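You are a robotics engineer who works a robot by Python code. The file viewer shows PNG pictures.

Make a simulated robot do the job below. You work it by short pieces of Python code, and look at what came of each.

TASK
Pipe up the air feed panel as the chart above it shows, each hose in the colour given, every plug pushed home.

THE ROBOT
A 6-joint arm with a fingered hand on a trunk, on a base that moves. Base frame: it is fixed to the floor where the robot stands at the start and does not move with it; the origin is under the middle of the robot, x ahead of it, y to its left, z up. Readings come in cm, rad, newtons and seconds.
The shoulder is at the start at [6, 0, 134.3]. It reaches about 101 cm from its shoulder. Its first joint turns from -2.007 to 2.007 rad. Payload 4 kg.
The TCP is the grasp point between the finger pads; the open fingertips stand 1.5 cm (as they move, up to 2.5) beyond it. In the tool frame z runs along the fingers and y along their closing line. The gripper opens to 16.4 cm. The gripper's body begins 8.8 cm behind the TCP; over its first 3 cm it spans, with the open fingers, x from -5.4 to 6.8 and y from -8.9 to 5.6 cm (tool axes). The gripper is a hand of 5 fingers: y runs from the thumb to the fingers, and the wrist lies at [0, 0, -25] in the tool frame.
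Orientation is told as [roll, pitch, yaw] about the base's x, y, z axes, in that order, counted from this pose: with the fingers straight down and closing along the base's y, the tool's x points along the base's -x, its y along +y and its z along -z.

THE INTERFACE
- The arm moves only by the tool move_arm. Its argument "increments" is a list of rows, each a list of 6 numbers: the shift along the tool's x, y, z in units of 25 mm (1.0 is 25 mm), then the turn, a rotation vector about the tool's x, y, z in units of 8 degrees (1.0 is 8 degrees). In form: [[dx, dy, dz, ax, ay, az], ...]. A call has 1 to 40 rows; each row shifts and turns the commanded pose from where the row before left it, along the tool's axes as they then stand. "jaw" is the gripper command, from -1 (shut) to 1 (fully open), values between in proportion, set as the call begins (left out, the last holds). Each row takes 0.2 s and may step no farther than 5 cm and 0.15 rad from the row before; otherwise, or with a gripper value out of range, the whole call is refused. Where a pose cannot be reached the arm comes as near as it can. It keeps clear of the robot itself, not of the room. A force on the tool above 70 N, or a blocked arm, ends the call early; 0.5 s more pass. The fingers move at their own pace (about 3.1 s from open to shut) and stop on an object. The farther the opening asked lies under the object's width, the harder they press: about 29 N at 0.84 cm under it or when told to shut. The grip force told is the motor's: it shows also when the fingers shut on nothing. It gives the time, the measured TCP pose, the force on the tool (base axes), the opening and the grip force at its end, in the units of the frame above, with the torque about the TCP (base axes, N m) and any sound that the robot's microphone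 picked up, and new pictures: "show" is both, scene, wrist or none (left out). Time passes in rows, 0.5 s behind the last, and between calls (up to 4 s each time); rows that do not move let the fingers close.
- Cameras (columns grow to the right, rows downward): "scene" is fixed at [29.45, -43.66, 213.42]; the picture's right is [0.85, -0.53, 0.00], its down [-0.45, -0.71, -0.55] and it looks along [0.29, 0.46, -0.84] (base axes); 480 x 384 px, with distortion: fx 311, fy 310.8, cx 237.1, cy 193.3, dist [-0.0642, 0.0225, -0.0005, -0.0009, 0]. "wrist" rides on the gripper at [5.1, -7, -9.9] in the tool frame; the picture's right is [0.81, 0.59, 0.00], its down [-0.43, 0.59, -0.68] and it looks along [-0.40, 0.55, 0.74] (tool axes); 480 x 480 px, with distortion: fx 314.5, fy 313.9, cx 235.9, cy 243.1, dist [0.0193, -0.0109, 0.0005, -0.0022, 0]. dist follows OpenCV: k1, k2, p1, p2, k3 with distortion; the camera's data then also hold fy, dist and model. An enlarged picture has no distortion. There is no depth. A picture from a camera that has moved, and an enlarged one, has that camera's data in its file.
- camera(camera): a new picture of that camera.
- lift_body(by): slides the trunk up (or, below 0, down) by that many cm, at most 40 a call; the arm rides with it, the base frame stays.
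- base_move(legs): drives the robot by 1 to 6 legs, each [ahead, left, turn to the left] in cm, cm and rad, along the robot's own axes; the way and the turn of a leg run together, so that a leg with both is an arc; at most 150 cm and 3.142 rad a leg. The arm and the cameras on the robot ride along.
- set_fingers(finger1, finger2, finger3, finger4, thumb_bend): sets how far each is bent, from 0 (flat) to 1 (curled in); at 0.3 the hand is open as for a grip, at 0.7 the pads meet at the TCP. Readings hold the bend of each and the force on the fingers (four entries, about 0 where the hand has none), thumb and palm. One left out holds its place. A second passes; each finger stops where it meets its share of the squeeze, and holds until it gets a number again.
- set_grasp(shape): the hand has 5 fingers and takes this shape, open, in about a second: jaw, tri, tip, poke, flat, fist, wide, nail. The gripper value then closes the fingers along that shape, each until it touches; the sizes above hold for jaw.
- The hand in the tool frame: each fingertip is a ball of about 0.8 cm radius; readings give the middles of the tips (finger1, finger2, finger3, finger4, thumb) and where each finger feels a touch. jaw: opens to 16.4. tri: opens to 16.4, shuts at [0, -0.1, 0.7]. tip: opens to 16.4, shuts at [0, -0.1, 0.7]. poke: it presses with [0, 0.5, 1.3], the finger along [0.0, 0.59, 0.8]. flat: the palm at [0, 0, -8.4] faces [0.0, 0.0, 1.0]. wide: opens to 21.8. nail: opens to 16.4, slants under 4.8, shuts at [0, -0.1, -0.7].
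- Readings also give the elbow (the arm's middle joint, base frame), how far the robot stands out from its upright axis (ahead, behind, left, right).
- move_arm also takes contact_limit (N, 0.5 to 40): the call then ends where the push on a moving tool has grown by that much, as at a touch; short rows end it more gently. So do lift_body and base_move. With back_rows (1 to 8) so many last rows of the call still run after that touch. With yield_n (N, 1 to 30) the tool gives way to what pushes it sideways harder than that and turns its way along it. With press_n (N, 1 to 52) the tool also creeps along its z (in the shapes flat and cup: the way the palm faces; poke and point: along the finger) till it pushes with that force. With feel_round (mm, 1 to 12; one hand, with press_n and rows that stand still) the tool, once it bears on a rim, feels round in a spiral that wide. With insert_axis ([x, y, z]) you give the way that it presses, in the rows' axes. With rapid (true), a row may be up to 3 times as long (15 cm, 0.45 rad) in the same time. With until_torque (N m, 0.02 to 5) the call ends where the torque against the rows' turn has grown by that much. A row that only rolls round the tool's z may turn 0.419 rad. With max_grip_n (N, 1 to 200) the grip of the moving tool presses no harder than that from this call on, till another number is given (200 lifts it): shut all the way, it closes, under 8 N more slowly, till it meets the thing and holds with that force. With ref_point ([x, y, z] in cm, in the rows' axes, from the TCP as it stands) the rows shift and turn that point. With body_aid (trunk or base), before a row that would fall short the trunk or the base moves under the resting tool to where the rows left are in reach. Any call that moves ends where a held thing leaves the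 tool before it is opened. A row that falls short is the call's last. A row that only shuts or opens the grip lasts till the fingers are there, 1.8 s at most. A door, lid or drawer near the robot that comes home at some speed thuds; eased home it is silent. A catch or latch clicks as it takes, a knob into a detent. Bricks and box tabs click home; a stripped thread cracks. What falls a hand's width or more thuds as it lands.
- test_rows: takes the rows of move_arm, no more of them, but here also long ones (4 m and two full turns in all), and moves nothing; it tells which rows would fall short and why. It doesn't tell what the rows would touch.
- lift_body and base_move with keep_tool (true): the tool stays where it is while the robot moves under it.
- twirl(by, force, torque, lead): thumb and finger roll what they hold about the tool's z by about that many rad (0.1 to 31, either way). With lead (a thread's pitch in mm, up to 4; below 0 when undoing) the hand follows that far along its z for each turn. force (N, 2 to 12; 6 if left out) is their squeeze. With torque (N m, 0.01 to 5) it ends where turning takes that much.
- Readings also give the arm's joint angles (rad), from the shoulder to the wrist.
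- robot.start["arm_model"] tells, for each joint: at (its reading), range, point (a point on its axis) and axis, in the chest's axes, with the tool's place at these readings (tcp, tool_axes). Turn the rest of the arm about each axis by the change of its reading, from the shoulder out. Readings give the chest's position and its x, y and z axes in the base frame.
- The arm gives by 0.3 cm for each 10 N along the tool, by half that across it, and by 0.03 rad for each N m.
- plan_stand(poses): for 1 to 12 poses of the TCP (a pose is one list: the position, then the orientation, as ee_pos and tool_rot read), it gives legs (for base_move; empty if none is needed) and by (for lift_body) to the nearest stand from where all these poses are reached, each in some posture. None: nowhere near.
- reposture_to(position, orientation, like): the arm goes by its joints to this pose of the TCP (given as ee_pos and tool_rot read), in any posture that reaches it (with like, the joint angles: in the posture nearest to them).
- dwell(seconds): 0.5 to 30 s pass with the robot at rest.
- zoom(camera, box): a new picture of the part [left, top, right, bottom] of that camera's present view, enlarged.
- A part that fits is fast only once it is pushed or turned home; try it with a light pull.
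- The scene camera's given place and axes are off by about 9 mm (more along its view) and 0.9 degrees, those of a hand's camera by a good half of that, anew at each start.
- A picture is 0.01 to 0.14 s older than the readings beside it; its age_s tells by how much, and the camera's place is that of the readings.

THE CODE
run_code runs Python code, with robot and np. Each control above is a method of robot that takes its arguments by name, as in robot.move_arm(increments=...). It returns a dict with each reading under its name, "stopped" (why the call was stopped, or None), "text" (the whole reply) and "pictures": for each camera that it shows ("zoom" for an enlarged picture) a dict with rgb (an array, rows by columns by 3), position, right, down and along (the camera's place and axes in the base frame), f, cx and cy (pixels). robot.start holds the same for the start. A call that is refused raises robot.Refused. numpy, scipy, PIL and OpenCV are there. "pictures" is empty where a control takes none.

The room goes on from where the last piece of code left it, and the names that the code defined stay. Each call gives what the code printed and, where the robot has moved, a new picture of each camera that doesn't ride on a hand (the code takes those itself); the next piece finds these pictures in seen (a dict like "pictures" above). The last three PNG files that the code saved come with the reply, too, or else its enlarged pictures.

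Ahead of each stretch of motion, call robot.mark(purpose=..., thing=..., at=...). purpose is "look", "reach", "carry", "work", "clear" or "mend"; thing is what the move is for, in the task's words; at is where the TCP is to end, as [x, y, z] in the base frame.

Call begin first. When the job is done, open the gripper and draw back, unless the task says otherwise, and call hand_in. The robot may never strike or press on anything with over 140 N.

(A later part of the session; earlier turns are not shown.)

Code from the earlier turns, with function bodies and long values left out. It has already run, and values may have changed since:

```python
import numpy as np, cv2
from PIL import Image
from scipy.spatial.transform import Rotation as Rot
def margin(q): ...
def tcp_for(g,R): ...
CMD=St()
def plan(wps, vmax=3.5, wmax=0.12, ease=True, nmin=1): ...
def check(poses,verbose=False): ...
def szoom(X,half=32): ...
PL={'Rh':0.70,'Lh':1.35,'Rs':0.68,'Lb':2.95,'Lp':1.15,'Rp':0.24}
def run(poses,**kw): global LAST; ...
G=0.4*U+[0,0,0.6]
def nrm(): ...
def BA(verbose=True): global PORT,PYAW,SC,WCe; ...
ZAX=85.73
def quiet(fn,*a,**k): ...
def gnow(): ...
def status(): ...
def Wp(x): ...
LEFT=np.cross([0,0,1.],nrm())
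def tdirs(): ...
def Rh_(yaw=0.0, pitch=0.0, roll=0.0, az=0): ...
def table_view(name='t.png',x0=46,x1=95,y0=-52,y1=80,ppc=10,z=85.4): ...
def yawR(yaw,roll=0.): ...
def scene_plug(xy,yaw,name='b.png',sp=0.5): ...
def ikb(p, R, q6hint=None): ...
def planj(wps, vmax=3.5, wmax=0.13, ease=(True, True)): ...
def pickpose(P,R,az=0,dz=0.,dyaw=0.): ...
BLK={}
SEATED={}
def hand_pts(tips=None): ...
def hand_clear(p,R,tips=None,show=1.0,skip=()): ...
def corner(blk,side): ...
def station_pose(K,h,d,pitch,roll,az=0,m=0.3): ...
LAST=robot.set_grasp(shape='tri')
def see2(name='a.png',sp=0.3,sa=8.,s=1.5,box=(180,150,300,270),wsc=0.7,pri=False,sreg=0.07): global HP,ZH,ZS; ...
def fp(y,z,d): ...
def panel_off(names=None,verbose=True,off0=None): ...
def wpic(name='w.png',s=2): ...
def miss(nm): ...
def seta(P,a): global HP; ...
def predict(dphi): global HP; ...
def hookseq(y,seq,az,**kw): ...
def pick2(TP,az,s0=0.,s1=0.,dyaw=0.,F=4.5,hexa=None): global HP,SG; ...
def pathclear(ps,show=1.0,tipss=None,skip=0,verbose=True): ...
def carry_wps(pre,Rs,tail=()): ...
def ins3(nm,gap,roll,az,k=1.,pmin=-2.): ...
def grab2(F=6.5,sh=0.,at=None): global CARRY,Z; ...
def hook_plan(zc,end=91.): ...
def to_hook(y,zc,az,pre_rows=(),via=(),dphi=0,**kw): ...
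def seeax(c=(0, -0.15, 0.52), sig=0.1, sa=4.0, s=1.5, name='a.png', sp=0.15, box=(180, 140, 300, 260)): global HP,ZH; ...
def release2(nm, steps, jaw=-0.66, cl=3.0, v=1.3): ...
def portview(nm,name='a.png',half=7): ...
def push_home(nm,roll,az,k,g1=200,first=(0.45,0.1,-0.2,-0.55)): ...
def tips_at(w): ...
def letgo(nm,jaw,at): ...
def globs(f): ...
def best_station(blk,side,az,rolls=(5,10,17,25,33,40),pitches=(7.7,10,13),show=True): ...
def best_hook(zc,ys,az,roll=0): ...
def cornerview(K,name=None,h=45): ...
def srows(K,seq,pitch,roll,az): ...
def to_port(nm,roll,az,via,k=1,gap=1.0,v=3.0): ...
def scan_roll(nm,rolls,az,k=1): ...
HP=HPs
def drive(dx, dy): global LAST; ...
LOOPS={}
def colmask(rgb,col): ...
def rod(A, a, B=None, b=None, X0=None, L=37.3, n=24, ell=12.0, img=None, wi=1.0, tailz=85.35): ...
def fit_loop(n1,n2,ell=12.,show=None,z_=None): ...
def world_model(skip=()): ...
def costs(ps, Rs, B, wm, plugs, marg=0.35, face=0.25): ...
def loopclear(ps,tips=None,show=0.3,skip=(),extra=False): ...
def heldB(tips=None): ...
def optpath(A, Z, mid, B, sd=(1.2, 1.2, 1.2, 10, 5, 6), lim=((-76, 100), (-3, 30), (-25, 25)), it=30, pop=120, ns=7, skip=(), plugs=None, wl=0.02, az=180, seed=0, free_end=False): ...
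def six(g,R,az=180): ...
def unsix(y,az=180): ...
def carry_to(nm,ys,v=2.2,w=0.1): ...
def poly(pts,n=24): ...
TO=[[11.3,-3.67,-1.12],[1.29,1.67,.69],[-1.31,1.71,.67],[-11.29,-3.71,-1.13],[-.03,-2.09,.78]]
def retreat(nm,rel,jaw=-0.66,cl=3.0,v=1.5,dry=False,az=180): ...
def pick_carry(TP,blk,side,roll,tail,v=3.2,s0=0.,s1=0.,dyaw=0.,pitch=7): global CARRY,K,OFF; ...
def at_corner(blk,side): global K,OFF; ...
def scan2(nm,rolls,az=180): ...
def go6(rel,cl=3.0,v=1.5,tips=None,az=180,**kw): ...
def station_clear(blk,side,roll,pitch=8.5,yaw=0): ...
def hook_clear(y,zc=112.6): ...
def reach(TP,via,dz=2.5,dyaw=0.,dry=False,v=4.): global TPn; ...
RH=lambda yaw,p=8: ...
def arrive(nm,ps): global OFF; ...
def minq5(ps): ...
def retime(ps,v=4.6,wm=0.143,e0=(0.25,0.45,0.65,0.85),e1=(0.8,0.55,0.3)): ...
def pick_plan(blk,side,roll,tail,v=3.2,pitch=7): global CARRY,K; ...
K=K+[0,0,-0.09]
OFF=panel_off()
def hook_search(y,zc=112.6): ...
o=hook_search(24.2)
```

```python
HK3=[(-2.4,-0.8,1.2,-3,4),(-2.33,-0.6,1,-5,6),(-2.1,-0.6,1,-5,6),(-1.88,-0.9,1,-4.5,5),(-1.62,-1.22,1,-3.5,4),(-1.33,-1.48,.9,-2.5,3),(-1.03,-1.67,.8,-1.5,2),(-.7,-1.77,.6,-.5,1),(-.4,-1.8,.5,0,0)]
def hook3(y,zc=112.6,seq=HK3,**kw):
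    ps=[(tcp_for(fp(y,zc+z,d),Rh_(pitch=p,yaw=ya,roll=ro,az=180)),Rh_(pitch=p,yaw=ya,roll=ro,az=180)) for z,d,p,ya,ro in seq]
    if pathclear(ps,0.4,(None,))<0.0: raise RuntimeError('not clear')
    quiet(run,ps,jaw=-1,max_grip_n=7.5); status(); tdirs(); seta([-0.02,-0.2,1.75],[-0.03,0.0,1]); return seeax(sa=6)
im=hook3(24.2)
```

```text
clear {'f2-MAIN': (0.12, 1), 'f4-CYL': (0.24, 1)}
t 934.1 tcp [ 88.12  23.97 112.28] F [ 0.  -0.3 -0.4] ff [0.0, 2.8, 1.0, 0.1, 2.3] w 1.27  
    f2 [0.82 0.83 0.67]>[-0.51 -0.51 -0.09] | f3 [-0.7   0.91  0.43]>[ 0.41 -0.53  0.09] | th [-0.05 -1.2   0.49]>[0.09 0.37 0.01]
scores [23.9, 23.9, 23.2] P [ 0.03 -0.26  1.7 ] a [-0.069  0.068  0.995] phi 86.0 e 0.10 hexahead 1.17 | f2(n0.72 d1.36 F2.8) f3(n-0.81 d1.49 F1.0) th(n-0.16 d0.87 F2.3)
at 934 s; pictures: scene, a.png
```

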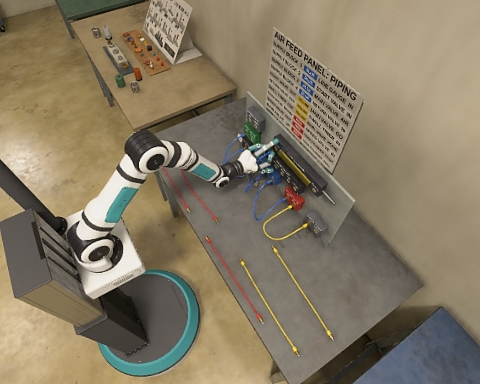

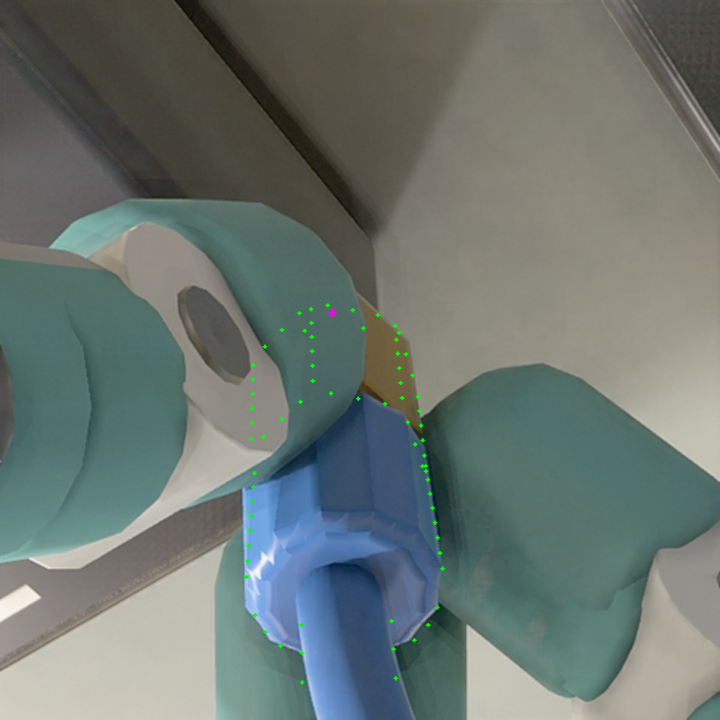

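```python
hookseq(24.2,[(112.22,-1.8,.5)]*3,180,max_grip_n=16); im=seeax()
NM='AIR'; seta([-0.03,-0.26,1.85],[-0.04,-0.01,1]); scan2(NM,(0,15,25,35,45,55,70))
```

```text
t 939.1 tcp [ 88.12  23.97 112.3 ] F [ 0.  -0.2 -1.2] ff [0.1, 6.7, 4.4, 0.0, 8.7] w 1.21  
    f2 [0.82 0.83 0.67]>[-0.31 -0.4  -0.1 ] | f3 [-0.59  0.81  0.47]>[ 0.38 -0.33  0.06] | th [-0.05 -1.2   0.49]>[ 0.09  0.45 -0.05]
scores [27.9, 27.9, 27.9] P [ 0.12 -0.2   1.66] a [-0.082  0.082  0.993] phi 85.3 e 0.18 hexahead 1.12 | f2(n0.62 d1.27 F6.7) f3(n-0.80 d1.36 F4.4) th(n-0.26 d0.94 F8.7)
0 [  1.  53. 102.  -2. -62. -89.] m19 {'f4-BARREL': -0.86, 'f4-CYL': 0.15} loops {}
15 [  1.  53. 102.  -3. -63. -74.] m18 {'f4-BARREL': 0.13, 'f4-CYL': 0.35} loops {}
25 [  1.  53. 101.  -4. -63. -63.] m18 {} loops {}
35 [  1.  53. 101.  -4. -63. -53.] m18 {'f4-MAIN': 0.44} loops {}
45 [  2.  53. 101.  -5. -64. -43.] m17 {'f4-MAIN': 0.15} loops {}
55 [  2.  54. 101.  -5. -64. -33.] m17 {'f4-MAIN': 0.15} loops {}
70 [  2.  54. 101.  -5. -65. -18.] m16 {'f4-MAIN': 0.15} loops {}
at 939 s; pictures: scene, a.png
```

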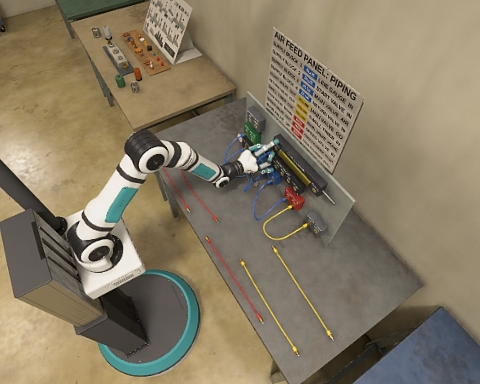

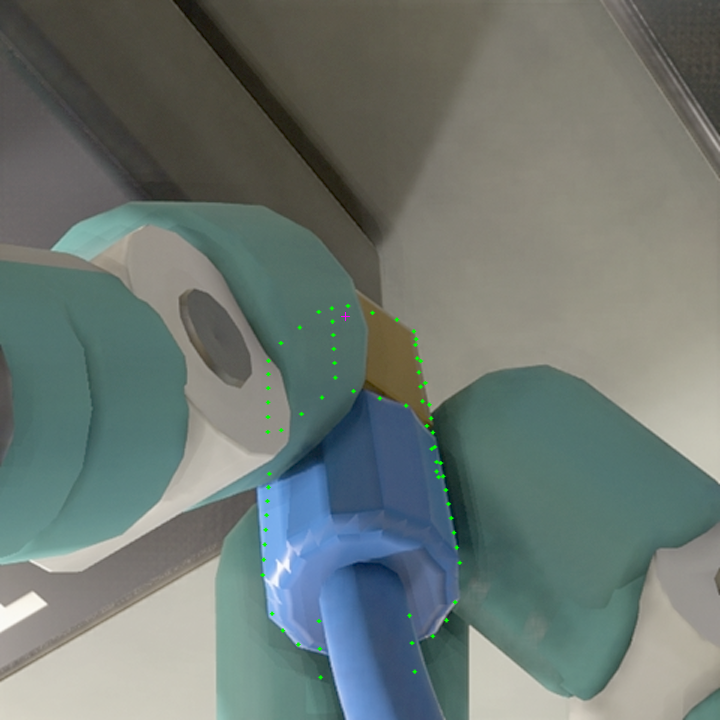

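```python
ROLL=28; seta([0.08,-0.24,1.8],[-0.08,0.0,1]); OFF=np.array([0.15,-0.3,0.12]); Zs=six(*ins3(NM,1.0,ROLL,180,1))
ps,ok=carry_to(NM,[six(fp(23.8,111.4,-3.6),CMD.R),Zs+[-1.2,2,2.5,-8,0,0],Zs],v=2.2)
if ok: arrive(NM,ps)
```

```text
rows 9 margin 19 deg, max dq 0.11, min|q5| 59, end q [  2.  50. 106.  -5. -62. -60.]
clear {}
loops {}
t 941.5 tcp [ 86.81  16.28 104.45] F [ 0.5 -0.4 -1. ] ff [0.1, 9.0, 7.1, 0.0, 13.2] w 1.19  
    f2 [0.7  0.88 0.56]>[-0.23 -0.54  0.05] | f3 [-0.64  0.86  0.42]>[ 0.44 -0.59  0.05] | th [-0.05 -1.2   0.49]>[0.06 0.37 0.06]
GO [ 0.1  -0.2   0.22] 100% | DOWN [ 0.01 -0.25  0.17] 88% | AIR [-0.04 -0.25  0.14] 62% | UP [-0.05 -0.22  0.13] 100% | HOME [-0.1  -0.19  0.1 ] 100% => off [ 0.05 -0.23  0.18] sd [0.04 0.02 0.03]
scores [45.2, 44.6] sreg [ 0.03 -0.03] P [-0.06 -0.3   1.87] a [-0.158 -0.005  0.987] phi 80.9 e 0.17 hexahead 1.38 | f2(n0.55 d1.30 F9.0) f3(n-0.80 d1.41 F7.1) th(n-0.21 d0.92 F13.2)
pin end: gap 0.86 left -0.19 up 0.13 | tilt left -2.4 up 3.9
at 942 s; pictures: scene, a.png
```

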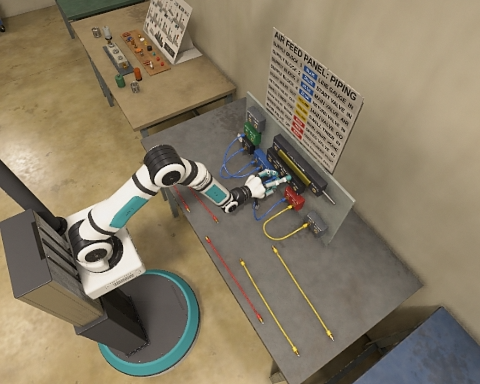

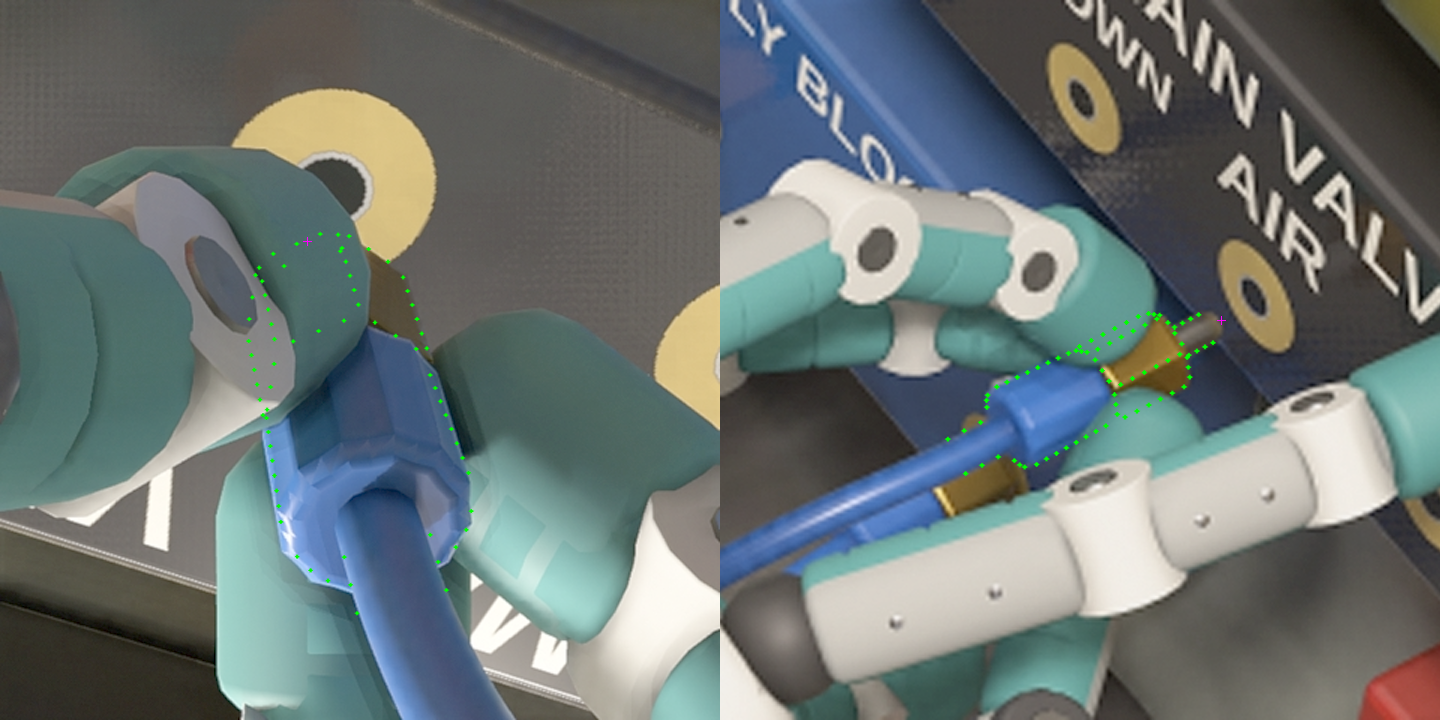

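```python
for r_ in (22,25,28,31,34):
    g,R=ins3(NM,-1.3,r_,180,1); p=tcp_for(g,R); print(r_,six(g,R)[3:].round(1),hand_clear(p-OFF,R,None,0.7),'| open',hand_clear(p-OFF+0.3*-nrm(),R,TO,0.5))
```

```text
22 [22.   8.3  3.6] {'f3-MAIN': 0.23, 'th-MAIN': 0.24, 'f2-MAIN': 0.3, 'f4-CYL': 0.4} | open {'f4-BARREL': -1.24, 'f3-MAIN': 0.18, 'th-MAIN': 0.25, 'f4-CYL': 0.36}
25 [25.   8.1  4.1] {'f3-MAIN': 0.23, 'th-MAIN': 0.24, 'f2-MAIN': 0.3} | open {'f4-BARREL': -1.01, 'f3-MAIN': 0.18, 'th-MAIN': 0.25, 'f4-CYL': 0.36}
28 [28.   7.9  4.5] {'f3-MAIN': 0.23, 'th-MAIN': 0.24, 'f2-MAIN': 0.3} | open {'f4-BARREL': -0.59, 'f3-MAIN': 0.18, 'th-MAIN': 0.25, 'f4-CYL': 0.36}
31 [31.   7.6  4.9] {'f3-MAIN': 0.23, 'th-MAIN': 0.24, 'f2-MAIN': 0.3, 'f4-MAIN': 0.5} | open {'f4-BARREL': -0.14, 'f3-MAIN': 0.18, 'th-MAIN': 0.25, 'f4-CYL': 0.42}
34 [34.   7.3  5.3] {'f4-MAIN': 0.16, 'f3-MAIN': 0.23, 'th-MAIN': 0.24, 'f2-MAIN': 0.3} | open {'f3-MAIN': 0.18, 'th-MAIN': 0.25, 'f4-BARREL': 0.33}
at 942 s; pictures: none, as the robot has not moved
```

```python
ROLL=30; g,R=ins3(NM,0.4,ROLL,180,1); quiet(run,plan([(g,R)],1.0,0.06,False)); status(); im=see2(sp=.1,sa=3); miss(NM)
e=Wp(HP[0]+HP[1][:,0])-PORT[NM]-OFF; a=CMD.R@HP[1][:,0]
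if np.hypot(e@LEFT,e[2])<0.2 and a@nrm()>np.cos(np.radians(4)):
    ok=push_home(NM,ROLL,180,1,g1=20,first=(0.1,-0.2,-0.55)); print(ok); tdirs(); portview(NM,'b.png',half=10)
```

```text
t 942.9 tcp [ 87.23  16.39 104.55] F [ 0.8  0.4 -0.7] ff [0.1, 9.0, 7.1, 0.1, 13.2] w 1.19  
scores [41.5, 41.4] sreg [-0.04 -0.12] P [-0.05 -0.33  1.83] a [-0.143 -0.013  0.99 ] phi 81.8 e 0.15 hexahead 1.33 | f2(n0.56 d1.32 F9.0) f3(n-0.79 d1.41 F7.1) th(n-0.19 d0.91 F13.2)
pin end: gap 0.45 left -0.02 up -0.03 | tilt left 0.0 up -0.9
t 943.7 tcp [ 88.22  16.42 104.54] F [-4.3 -0.8 -1.4] ff [0.0, 11.8, 10.0, 0.0, 19.2] w 1.25  
t 944.7 tcp [ 89.27  16.43 104.54] F [-12.4  -2.1   0.1] ff [0.1, 16.6, 15.7, 0.0, 29.3] w 1.3  ['heard: snap']
t 945.3 tcp [ 89.47  16.43 104.54] F [-17.3  -2.2   0.6] ff [0.0, 16.0, 17.5, 0.0, 30.6] w 1.34  
t 946.0 tcp [ 88.43  16.42 104.54] F [ 0.5 -2.4 -1.8] ff [0.1, 14.3, 14.6, 0.1, 27.5] w 1.28  
t 946.3 tcp [ 88.31  16.42 104.54] F [ 4.8 -2.  -1.6] ff [0.0, 14.1, 13.1, 0.0, 25.6] w 1.26  
gap at the pull -0.64
True
    f2 [0.52 1.   0.61]>[-0.01 -0.47 -0.03] | f3 [-0.49  0.77  0.36]>[ 0.39 -0.33  0.01] | th [ 0.01 -1.08  0.48]>[-0.05  0.26 -0.1 ]
at 946 s; pictures: scene, a.png, b.png
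```

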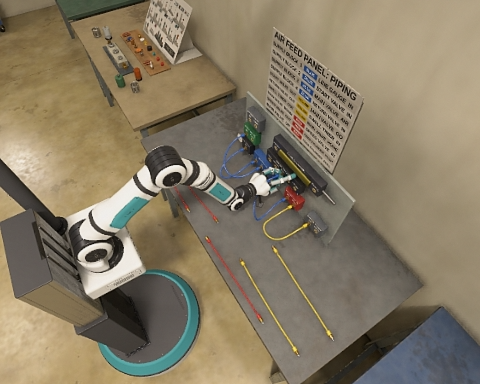

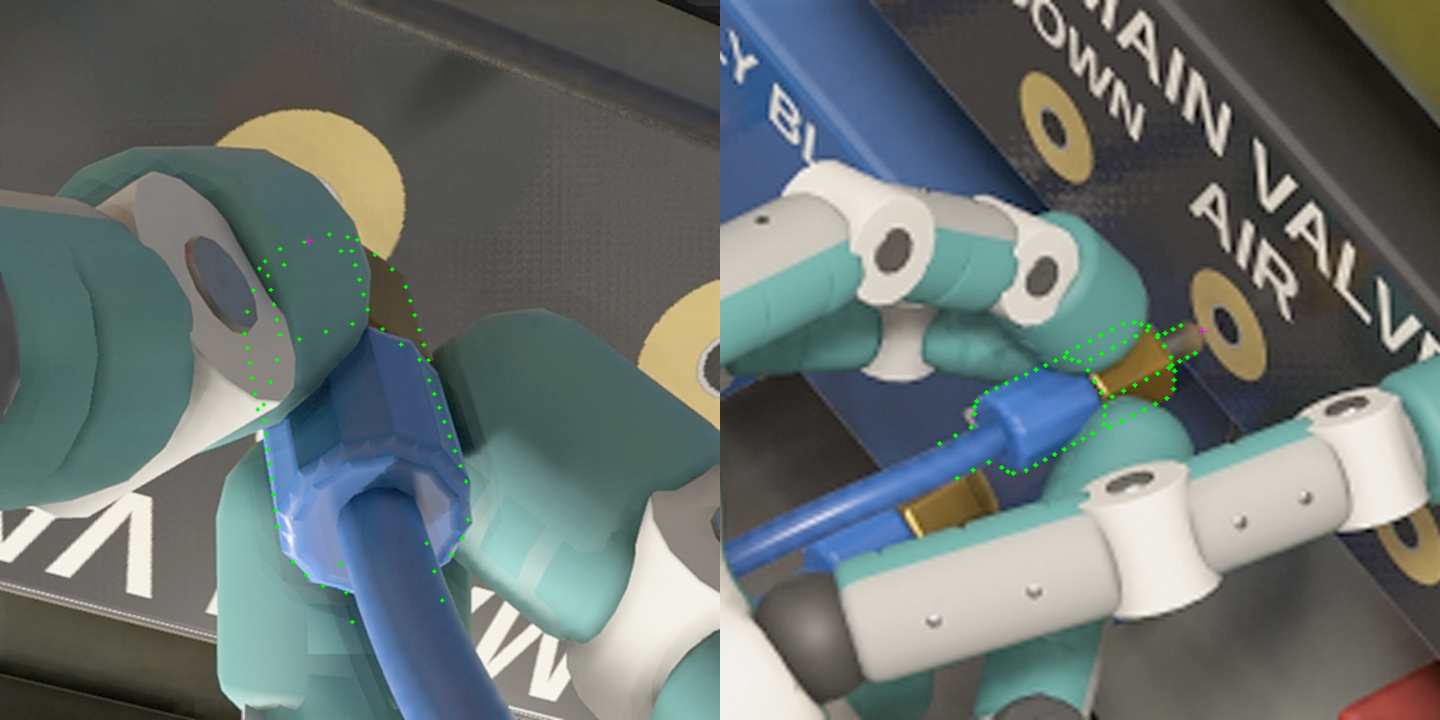

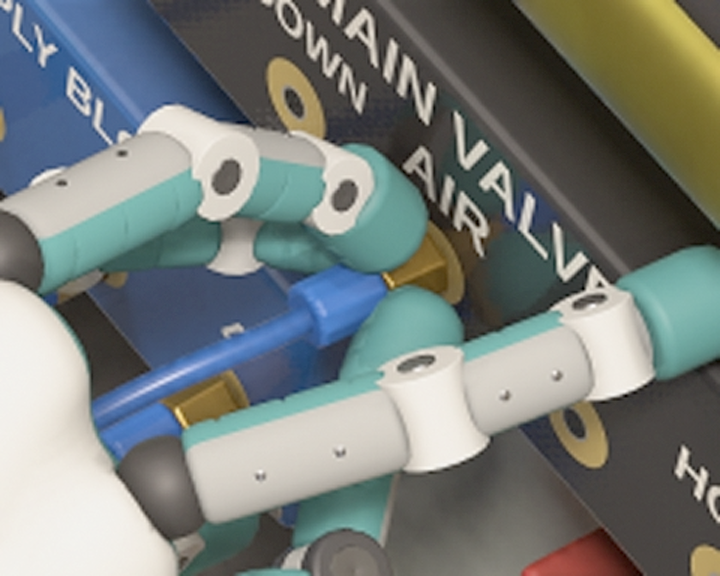

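```python
SEATED['AIR']='blue'; X=rod(PORT['S3']-3*nrm(),-nrm(),PORT['AIR']-3*nrm(),-nrm()); LOOPS[('S3','AIR')]=X; print(X[::3].round(1).tolist())
print(hand_clear(CMD.p-OFF+0.15*nrm(),CMD.R,TO,0.7))
retreat(NM,[(-1.3,-0.5,0.8,1,-3,-2),(-3.2,-1.6,2.8,2,-1,-3),(-5.3,-2.6,5.3,0,6,-3),(-7.5,-3.5,9,-5,16,-3)],dry=True)
```

```text
[[87.3, 26.2, 93.5], [82.8, 25.9, 92.6], [78.4, 24.8, 91.7], [74.7, 22.1, 92.3], [73.4, 18.7, 95.0], [75.1, 16.4, 98.5], [78.6, 15.7, 101.4], [82.9, 16.0, 103.2], [87.4, 16.5, 104.0]]
{'f4-BARREL': -0.28, 'th-plug AIR': 0.29, 'f3-MAIN': 0.38, 'th-MAIN': 0.4, 'f4-CYL': 0.69}
rows 11 margin 20 deg, max dq 0.10, min|q5| 30, end q [  5.  24. 118. -15. -30. -55.]
clear {'f4-BARREL': (-0.18, 0), 'th-plug AIR': (0.34, 0), 'f2-plug AIR': (0.47, 1)}
loops {'pa-AIR': (-1.11, 'row 0', 'palm', '9cm'), 'f1-AIR': (-1.05, 'row 6', 'f11', '10cm')}
not run
at 946 s; pictures: none, as the robot has not moved
```

```python
BLK['BARREL']=(-1.6,0.3,20.8,113.85,115.15); BLK['BARREL2']=(-1.25,0.3,20.8,113.3,115.7); BLK['BARREL3']=(-0.65,0.3,20.8,112.9,116.1)
robot.mark(purpose='clear',thing='blue hose plug',at=list(map(float,CMD.p+[-7.5,-3.5,9])))
A=six(gnow(),CMD.R); ps=[(tcp_for(*unsix(A+y)),unsix(A+y)[1]) for y in np.array([(0.1,0,0,0,-1,-0.5),(0,0,0,0,-3,-1.5),(-0.1,0,0,0,-4,-2)])]
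pathclear(ps[1:],0.7,(TO,)); quiet(run,ps,jaw=-0.66); status()
go6([(-1.2,-0.6,0.9,1,0,0),(-3.1,-1.9,2.8,1,2,-1),(-5.2,-3.2,5.3,-2,9,-1),(-7.5,-4.5,9,-8,19,-1)]); wpic(); table_view()
```

```text
clear {'th-plug AIR': (0.29, 0), 'th-MAIN': (0.55, 0), 'f3-MAIN': (0.61, 0), 'f4-BARREL2': (0.62, 0)}
t 948.2 tcp [ 88.21  16.44 104.49] F [-0.8  0.1  0.4] ff [0.0, 0.0, 0.0, 0.0, 0.0] w 3.0  
rows 11 margin 18 deg, max dq 0.10, min|q5| 32, end q [  7.  24. 119. -17. -32. -57.]
clear {'th-plug AIR': (0.36, 0), 'f2-plug AIR': (0.43, 1)}
loops {'pa-AIR': (-1.5, 'row 0', 'palm', '10cm'), 'f1-AIR': (-0.91, 'row 3', 'f12', '10cm')}
t 953.8 tcp [ 80.77  11.97 113.66] F [-0.5 -0.5 -0.9] ff [0.1, 0.0, 0.0, 0.1, 0.0] w 2.82
at 954 s; pictures: scene, w.png, t.png
```

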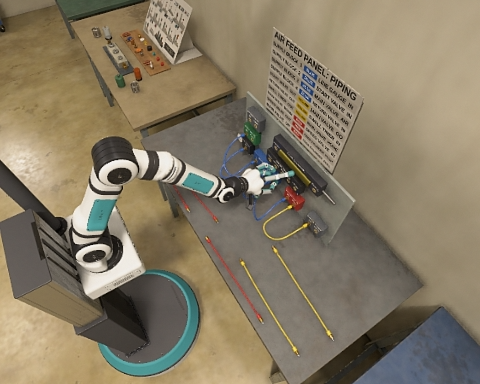

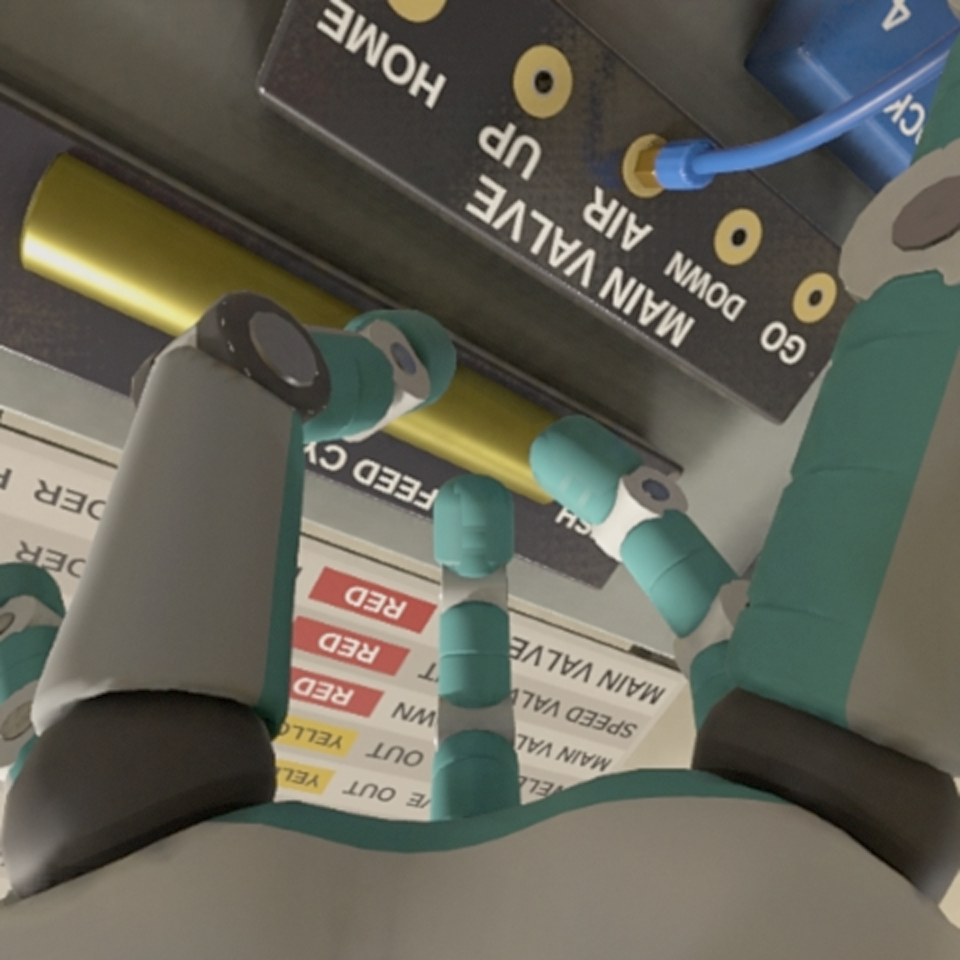

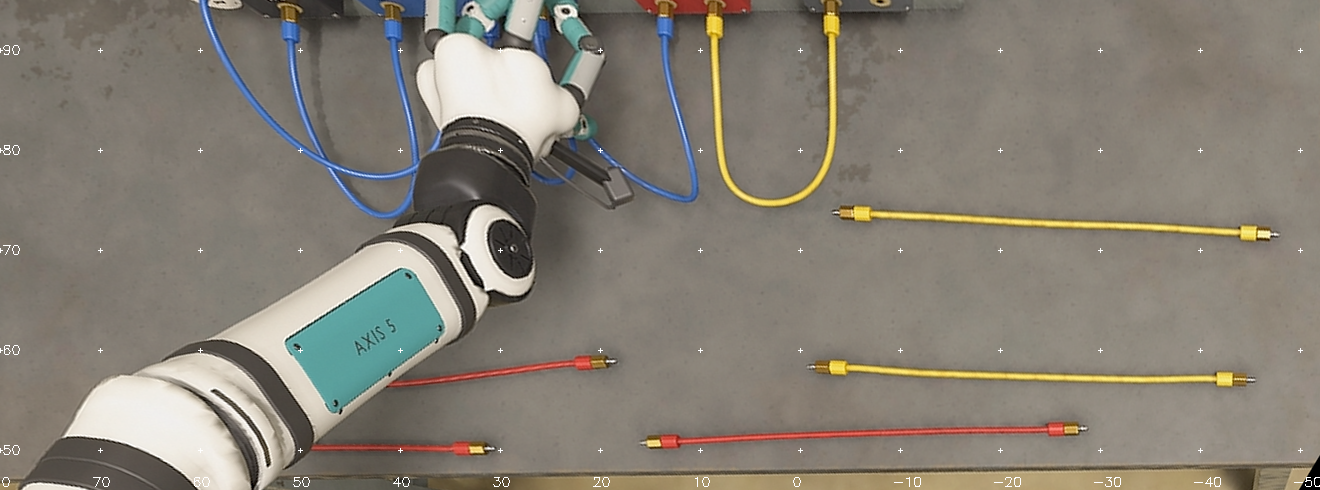

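```python
z=robot.zoom(camera='scene',box=[255,20,375,180])['pictures']['zoom']; Image.fromarray(cv2.resize(z['rgb'],None,fx=2,fy=2,interpolation=cv2.INTER_CUBIC)).save('b.png')
HOLD=[[8.93,-2.95,0.53],[0.75,1.0,0.56],[-0.75,1.03,0.55],[-8.93,-2.9,0.53],[0,-1.33,0.55]]
def st_pose(K,h,d,roll,tilt,side=0.,m=0.2):
    # roll: the hand's roll; tilt: lean about the closing line (the lower spare finger draws back); side: lean about the plug (both spare fingers draw back)
    R=Rh_(roll=roll,az=180)@Rot.from_euler('yx',[tilt,side],degrees=True).as_matrix(); return K-R@np.array([h,m,-d]),R
g,R=st_pose(corner('MAIN','L'),.95,.45,-12,9); print(six(g,R)); g,R=st_pose(corner('MAIN','L'),.95,.45,-12,0,5); print(six(g,R))
def st_search(blk,side,rolls,extra=()):
    old=dict(SEATED); SEATED.update({k:'x' for k in extra}); K_=corner(blk,side); out=[]
    try:
        for r_ in rolls:
            best=None
            for t_ in (5,7,9,11,13):
                for s_ in (-4,0,4,8):
                    for m_ in (0.05,0.2):
                        hc={}
                        for h,d in ((.42,-.68),(.72,-.52),(.9,-.1),(.96,.45)):
                            g,R=st_pose(K_,h,d,r_,t_,s_,m_)
                            for k,v in hand_clear(tcp_for(g,R),R,HOLD,0.6).items(): hc[k]=min(hc.get(k,9),v)
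                        c=min(hc.values(),default=.6)
                        if best is None or c>best[0]: best=(c,r_,t_,s_,m_,dict(sorted(hc.items(),key=lambda kv:kv[1])[:3]))
            print(blk,side,best)
    finally: SEATED.clear(); SEATED.update(old)
st_search('DWELL','L',(-35,-40,-44,-48),('DW_OUT',)); st_search('SPEED','L',(-28,-33,-38),('SPEED_IN',)); st_search('CYL','L',(-4,-8,-12),('GO','DOWN')); st_search('CYL','R',(52,58,65,75)); st_search('MAIN','R',(52,58,65,75))
```

```text
[ 90.894  28.292 109.911 -12.145   8.802  -1.886]
[ 90.732  28.269 109.999 -11.956  -1.038  -4.891]
DWELL L (-0.82, -35, 11, 4, 0.05, {'f1-plug DW_OUT': -0.82, 'f4-PLATE': 0.09, 'f2-DWELL': 0.18})
DWELL L (-0.63, -40, 11, -4, 0.2, {'f1-plug DW_OUT': -0.63, 'f4-PLATE': -0.31, 'f2-DWELL': 0.06})
DWELL L (-0.14, -44, 9, -4, 0.2, {'f1-DWELL': -0.14, 'f1-plug DW_OUT': -0.06, 'f2-DWELL': 0.02})
DWELL L (0.06, -48, 9, 0, 0.05, {'f2-DWELL': 0.06, 'f1-DWELL': 0.07, 'f4-PLATE': 0.23})
SPEED L (0.28, -28, 13, -4, 0.05, {'f2-SPEED': 0.28, 'th-SPEED': 0.4, 'f1-SPEED': 0.42})
SPEED L (0.23, -33, 13, -4, 0.05, {'f2-SPEED': 0.23, 'f1-SPEED': 0.42, 'th-SPEED': 0.46})
SPEED L (0.18, -38, 13, -4, 0.05, {'f2-SPEED': 0.18, 'f1-SPEED': 0.42, 'th-SPEED': 0.51})
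CYL L (0.19, -4, 5, 8, 0.05, {'th-CYL': 0.19, 'f2-CYL': 0.28, 'f1-CYL': 0.3})
CYL L (0.25, -8, 7, 8, 0.05, {'th-CYL': 0.25, 'f2-CYL': 0.28, 'f1-CYL': 0.35})
CYL L (0.27, -12, 11, 8, 0.05, {'f2-CYL': 0.27, 'f1-BARREL2': 0.27, 'th-CYL': 0.29})
CYL R (0.03, 52, 11, 4, 0.05, {'f1-BARREL2': 0.03, 'f1-BARREL3': 0.04, 'f4-PLATE': 0.09})
CYL R (-0.17, 58, 13, 8, 0.2, {'f1-BARREL2': -0.17, 'f4-PLATE': -0.02, 'f2-CYL': 0.03})
CYL R (-0.55, 65, 13, 8, 0.2, {'f1-BARREL': -0.55, 'f1-BARREL2': -0.23, 'f4-PLATE': -0.02})
CYL R (-0.58, 75, 13, 8, 0.2, {'f1-BARREL': -0.58, 'f1-BARREL2': -0.23, 'f4-PLATE': -0.02})
MAIN R (-0.86, 52, 5, -4, 0.2, {'f4-CYL': -0.86, 'f3-BARREL2': -0.75, 'f3-BARREL3': -0.74})
MAIN R (-0.74, 58, 5, -4, 0.05, {'f3-BARREL2': -0.74, 'f3-BARREL3': -0.74, 'f1-MAIN': -0.68})
MAIN R (-0.69, 65, 5, -4, 0.2, {'f1-MAIN': -0.69, 'f3-BARREL2': -0.63, 'f3-BARREL3': -0.57})
MAIN R (-0.39, 75, 9, -4, 0.2, {'f3-BARREL2': -0.39, 'f3-BARREL3': -0.35, 'f3-BARREL': -0.26})
at 954 s; pictures: b.png
```

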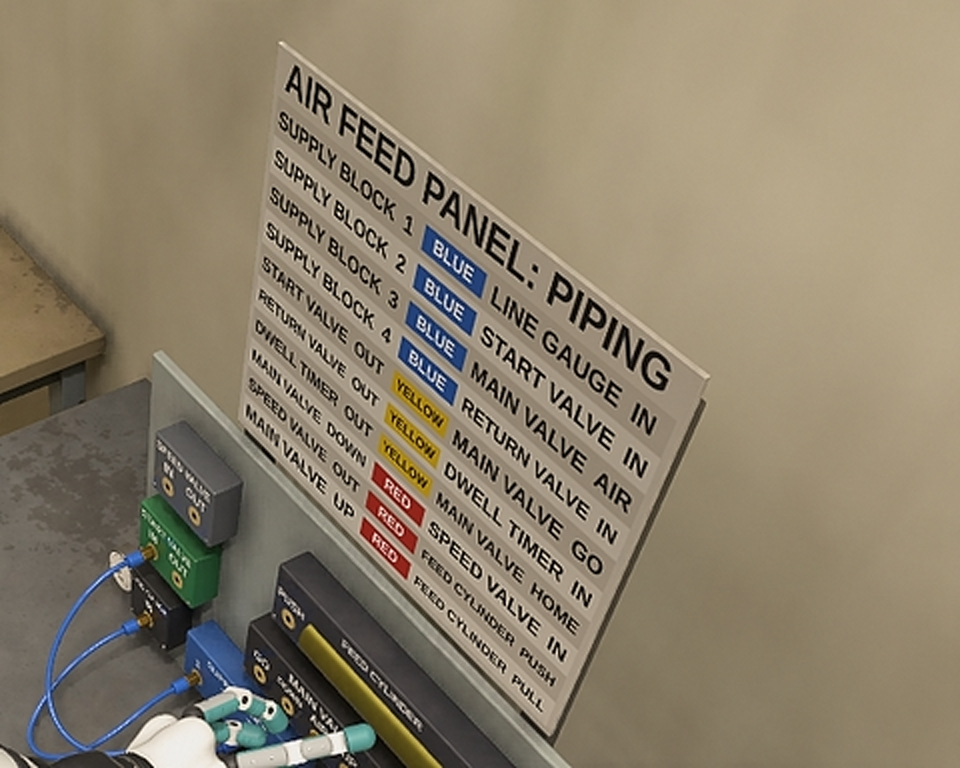

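```python
COL='yellow'; TP=scene_plug((71.5,-47),-93)
st_search('CYL','R',(42,45,48,51))
HPs=HP; seta([-0.05,-0.24,1.85],[-0.02,-0.01,1]); Kc=corner('CYL','R')+OFF
poses={'pick':pickpose(*TP,180,0),'pickhi':pickpose(*TP,180,9),'st':st_pose(Kc,.95,.45,47,9,4),'hook':(fp(-2.6,110.2,-3),Rh_(pitch=1.5,az=180)),'DW':ins3('DW_OUT',1,-66,180,1),'DWb':ins3('DW_OUT',6,-50,180,1),'HOME':ins3('HOME',1,-60,180,1),'pick2':pickpose(np.array([68,12,ZAX]),yawR(100),180,0)}
for dx in (0,2):
  for dy in (-12,-16,-20,-24):
    o=[]
    for k,(g,R) in poses.items():
        q,e=ikb(tcp_for(g,R)-[dx,dy,0],R); o.append('%s %.0f'%(k,np.degrees(margin(q)) if e<0.02 else -99))
    print(dx,dy,o)
B,N=hand_pts(None); X=CMD.p+B[:,:3]@CMD.R.T; i=np.argmin(X[:,2]-B[:,3]); print('lowest',N[i],X[i].round(1)); i=np.argmax(X[:,0]+B[:,3]); print('foremost',N[i],X[i].round(1))
Image.fromarray(cv2.resize(szoom(np.array([90,-6,116.]),22)['rgb'],None,fx=2,fy=2,interpolation=cv2.INTER_CUBIC)).save('a.png')
```

```text
scene plug [ 71.52 -47.04  85.81] yaw -93.8 score 50.5
CYL R (0.09, 42, 5, -4, 0.05, {'f2-CYL': 0.09, 'f1-CYL': 0.1, 'th-CYL': 0.57})
CYL R (0.11, 45, 7, 0, 0.05, {'f2-CYL': 0.11, 'f1-CYL': 0.11, 'th-CYL': 0.57})
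CYL R (0.13, 48, 9, 0, 0.05, {'f2-CYL': 0.13, 'f1-CYL': 0.2, 'f4-PLATE': 0.23})
CYL R (0.09, 51, 11, 4, 0.05, {'f4-PLATE': 0.09, 'f1-BARREL3': 0.12, 'f2-CYL': 0.13})
0 -12 ['pick -99', 'pickhi -99', 'st 44', 'hook 21', 'DW 11', 'DWb 5', 'HOME 15', 'pick2 -4']
0 -16 ['pick 9', 'pickhi 6', 'st 44', 'hook 21', 'DW 10', 'DWb 4', 'HOME 15', 'pick2 -8']
0 -20 ['pick 19', 'pickhi 14', 'st 45', 'hook 21', 'DW 9', 'DWb 3', 'HOME 15', 'pick2 -4']
0 -24 ['pick 24', 'pickhi 18', 'st 45', 'hook 21', 'DW 9', 'DWb 2', 'HOME 14', 'pick2 0']
2 -12 ['pick -99', 'pickhi -1', 'st 42', 'hook 19', 'DW 8', 'DWb 2', 'HOME 12', 'pick2 -5']
2 -16 ['pick 16', 'pickhi 12', 'st 42', 'hook 19', 'DW 7', 'DWb 1', 'HOME 12', 'pick2 -7']
2 -20 ['pick 23', 'pickhi 17', 'st 41', 'hook 19', 'DW 7', 'DWb 0', 'HOME 13', 'pick2 -3']
2 -24 ['pick 27', 'pickhi 21', 'st 41', 'hook 19', 'DW 6', 'DWb -0', 'HOME 14', 'pick2 1']
lowest f10 [ 75.3  12.6 103.1]
foremost f40 [ 83.5   4.4 122.5]
at 954 s; pictures: b.png, a.png
```

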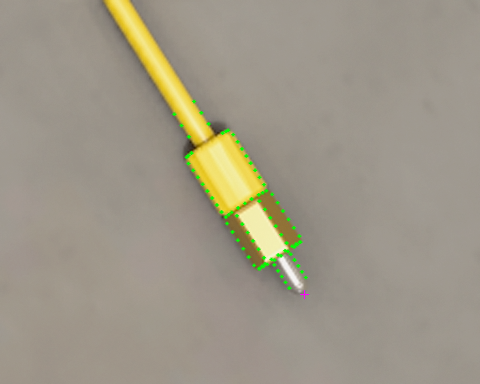

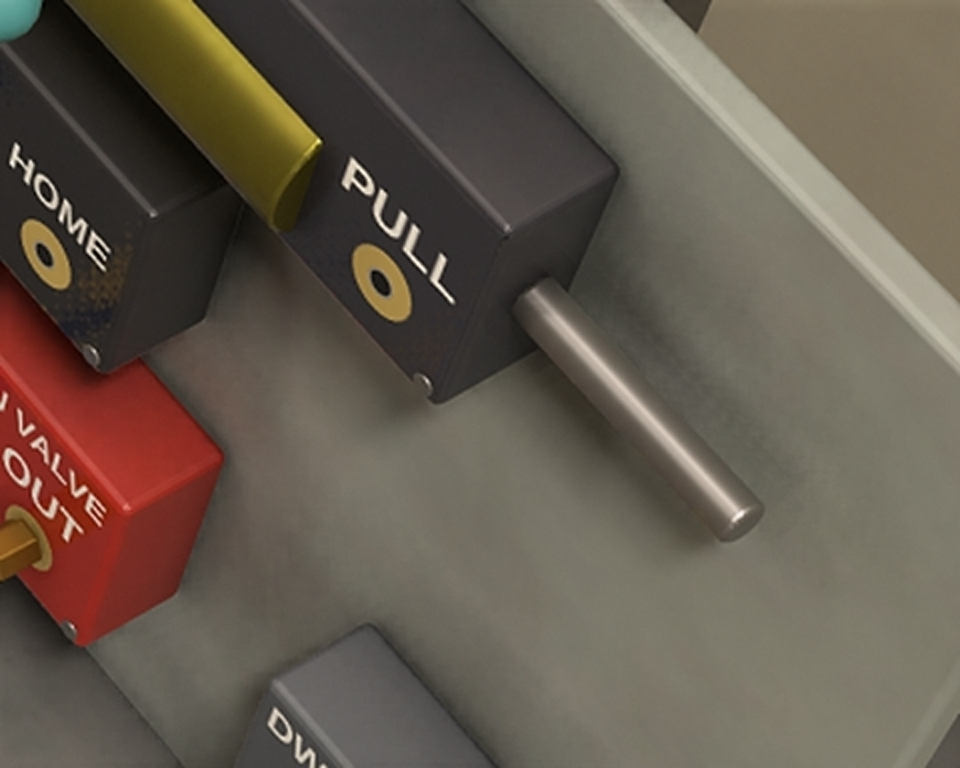

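```python
COL='yellow'; TP=scene_plug((57,-44.6),-92.5)
TP=reach(TP,[((74,2,113),0.1),((63,-25,105),0.7)],dry=True)
```

```text
scene plug [ 56.99 -44.67  85.8 ] yaw -92.8 score 49.1
rows 20 margin 12 end q [ 53.  79.  32.  -0.  69. -50.] table 6.9 2.4 face 6.7 99.0
rows 21 margin 12 deg, max dq 0.20, min|q5| 3, end q [ 53.  79.  32.  -0.  69. -50.]
clear {}
loops {}
at the pick: margin 12 loops {}
not run
at 954 s; pictures: b.png
```

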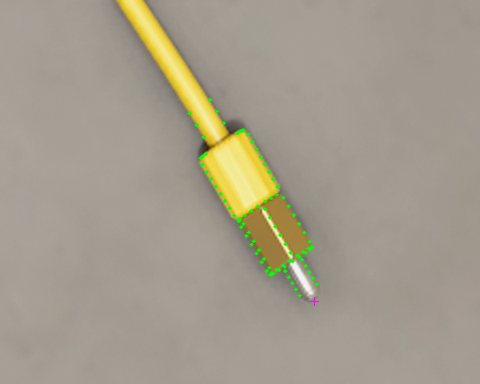

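```python
TP0=TP; TP=reach(TP,[((74,2,113),0.1),((63,-25,105),0.7)]); wpic()
im=fit_loop('S3','AIR',z_=szoom(np.array([80,21,97.]),40)); Image.fromarray(im).save('b.png'); print(LOOPS[('S3','AIR')][::3].round(1).tolist())
```

```text
rows 20 margin 12 end q [ 53.  79.  32.  -0.  69. -50.] table 6.9 2.4 face 6.7 99.0
rows 21 margin 12 deg, max dq 0.20, min|q5| 3, end q [ 53.  79.  32.  -0.  69. -50.]
clear {}
loops {}
at the pick: margin 12 loops {}
t 958.9 tcp [ 57.27 -43.13  89.  ] F [ 0.  -0.4  0.3] ff [0.0, 0.0, 0.0, 0.0, 0.1] w 2.82  
wrist plug [ 56.65 -44.64  85.7 ] d [-0.34  0.03 -0.1 ] yaw -91.0 score 26.6 meas-cmd [0.07 0.08 0.11]
[[87.3, 26.2, 93.5], [82.8, 26.0, 92.7], [78.4, 24.9, 91.8], [74.8, 22.1, 92.3], [73.5, 18.5, 94.8], [75.2, 16.2, 98.3], [78.7, 15.7, 101.3], [82.9, 16.1, 103.2], [87.4, 16.5, 104.0]]
at 959 s; pictures: scene, a.png, w.png, b.png
```

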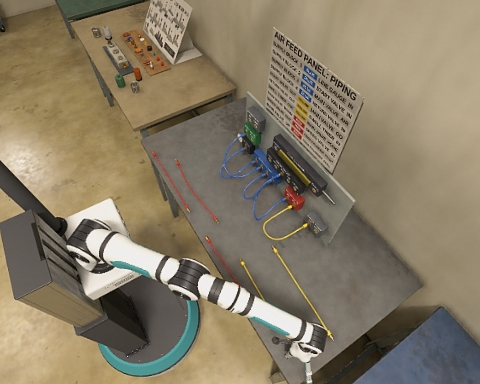

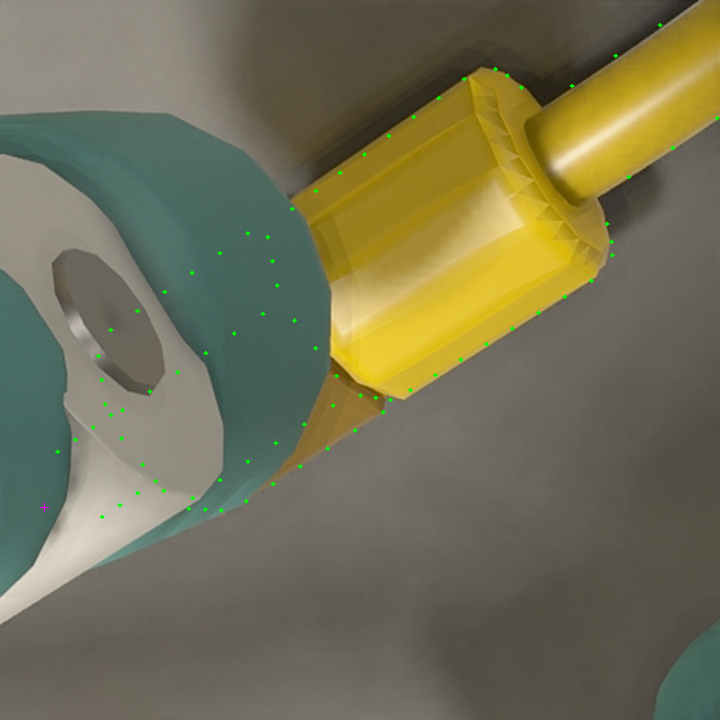

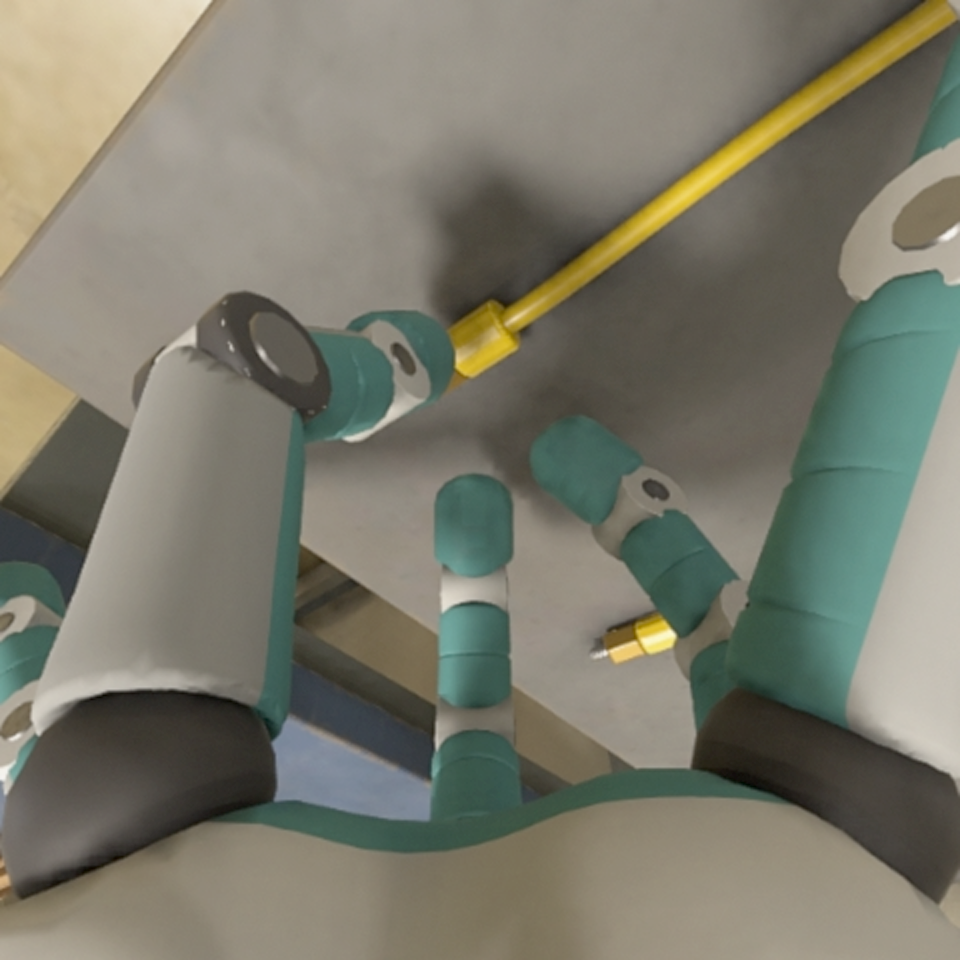

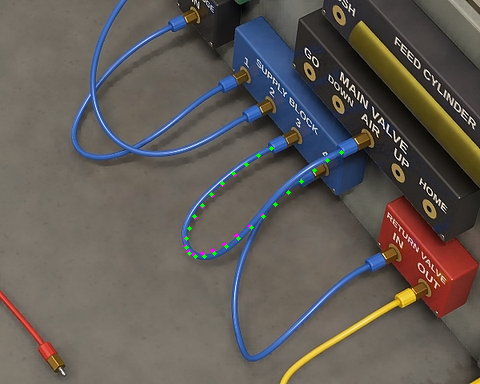

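```python
TP=(TP[0]+[0.03,-0.04,0],yawR(-92)); pick2(TP,180)
OFF=np.array([0.15,-0.25,0.15]); K=corner('MAIN','L')+OFF; pre,Rs=station_pose(K,0.8,-2.6,7,12,180,m=0.2)
wps=carry_wps(pre,Rs,[(np.array([59,-35,106.]),0.78),(np.array([61.5,-22,120.]),RH(-30,14)),(np.array([64.5,-5,129.]),RH(-18,17)),(np.array([66.5,12,127.]),RH(-5,19)),(np.array([76,20,118.]),0.5)])
ps,m,c1,c2=planj(wps,4.7,0.145); CARRY=retime(ps); m=check(CARRY); pathclear(CARRY,1.5,(HOLD,),skip=4); loopclear(CARRY[2:],HOLD)
print([ (p+R_@G).round(0).tolist() for p,R_ in CARRY[::3]])
```

```text
touch at 85.88 [0.1, 0.0, 0.1, 0.1, 0.5, 0.1] [-0.8, 0.3, 0.6]     f2 [1.24 1.81 0.59]>None | f3 [-1.3   1.81  0.58]>None | th [ 0.01 -2.22  0.72]>[-0.03 -0.05  0.86]
rows 33 margin 3 end q [ -13.   42.  105.   16.  -51. -111.] table 1.4 14.3 face 4.2 0.9
rows 32 margin 3 deg, max dq 0.20, min|q5| 4, end q [ -13.   42.  105.   16.  -51. -111.]
clear {}
loops {}
[[57.0, -43.0, 87.0], [57.0, -42.0, 91.0], [57.0, -41.0, 94.0], [58.0, -37.0, 103.0], [60.0, -29.0, 113.0], [62.0, -19.0, 122.0], [64.0, -8.0, 129.0], [66.0, 6.0, 128.0], [70.0, 16.0, 123.0], [79.0, 22.0, 116.0], [87.0, 27.0, 111.0]]
at 960 s; pictures: scene
```

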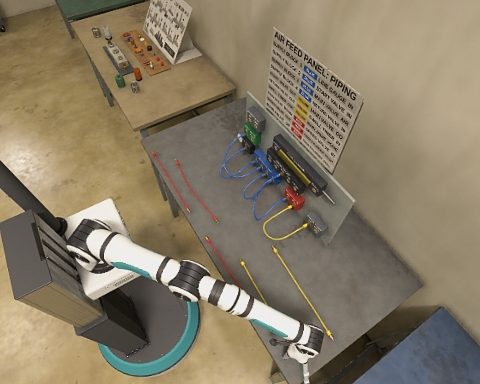

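```python
wps=carry_wps(pre,Rs,[(np.array([59,-35,106.]),0.78),(np.array([62,-22,120.]),RH(-30,14)),(np.array([65.5,-5,129.]),RH(-18,19)),(np.array([67,12,126.5]),RH(-5,21)),(np.array([76,20,118.]),0.5)])
ps,m,c1,c2=planj(wps,4.7,0.145); CARRY=retime(ps); m=check(CARRY)
if m>0.05:
    ok=grab2(); print(ok,'short' in LAST['text'])
    if ok and 'short' not in LAST['text']: at_corner('MAIN','L')
table_view()
```

```text
rows 33 margin 5 end q [ -13.   42.  105.   16.  -51. -111.] table 1.4 14.3 face 4.1 0.9
rows 31 margin 5 deg, max dq 0.20, min|q5| 4, end q [ -13.   42.  105.   16.  -51. -111.]
t 961.5 tcp [ 56.94 -43.14  86.44] F [-0.1 -0.3 -0. ] ff [0.0, 2.4, 2.8, 0.0, 4.9] w 1.39  
    f2 [0.69 1.12 0.62]>[ 0.01 -0.48 -0.01] | f3 [-0.79  1.17  0.6 ]>[ 0.02 -0.57  0.01] | th [ 0.01 -1.27  0.62]>[ 0.01  0.54 -0.01]
t 966.4 tcp [ 65.03  -0.13 129.28] F [-0.2  0.5  0.5] ff [0.0, 0.1, 0.0, 0.1, 0.0] w 1.13 stopped in row 22: the held thing left the tool; the commanded pose is now the measured one ['heard: thud']
    f2 [0.71 0.9  0.48]>None | f3 [-0.66  0.85  0.56]>None | th [ 0.01 -1.    0.56]>None
False False
at 967 s; pictures: scene, t.png
```

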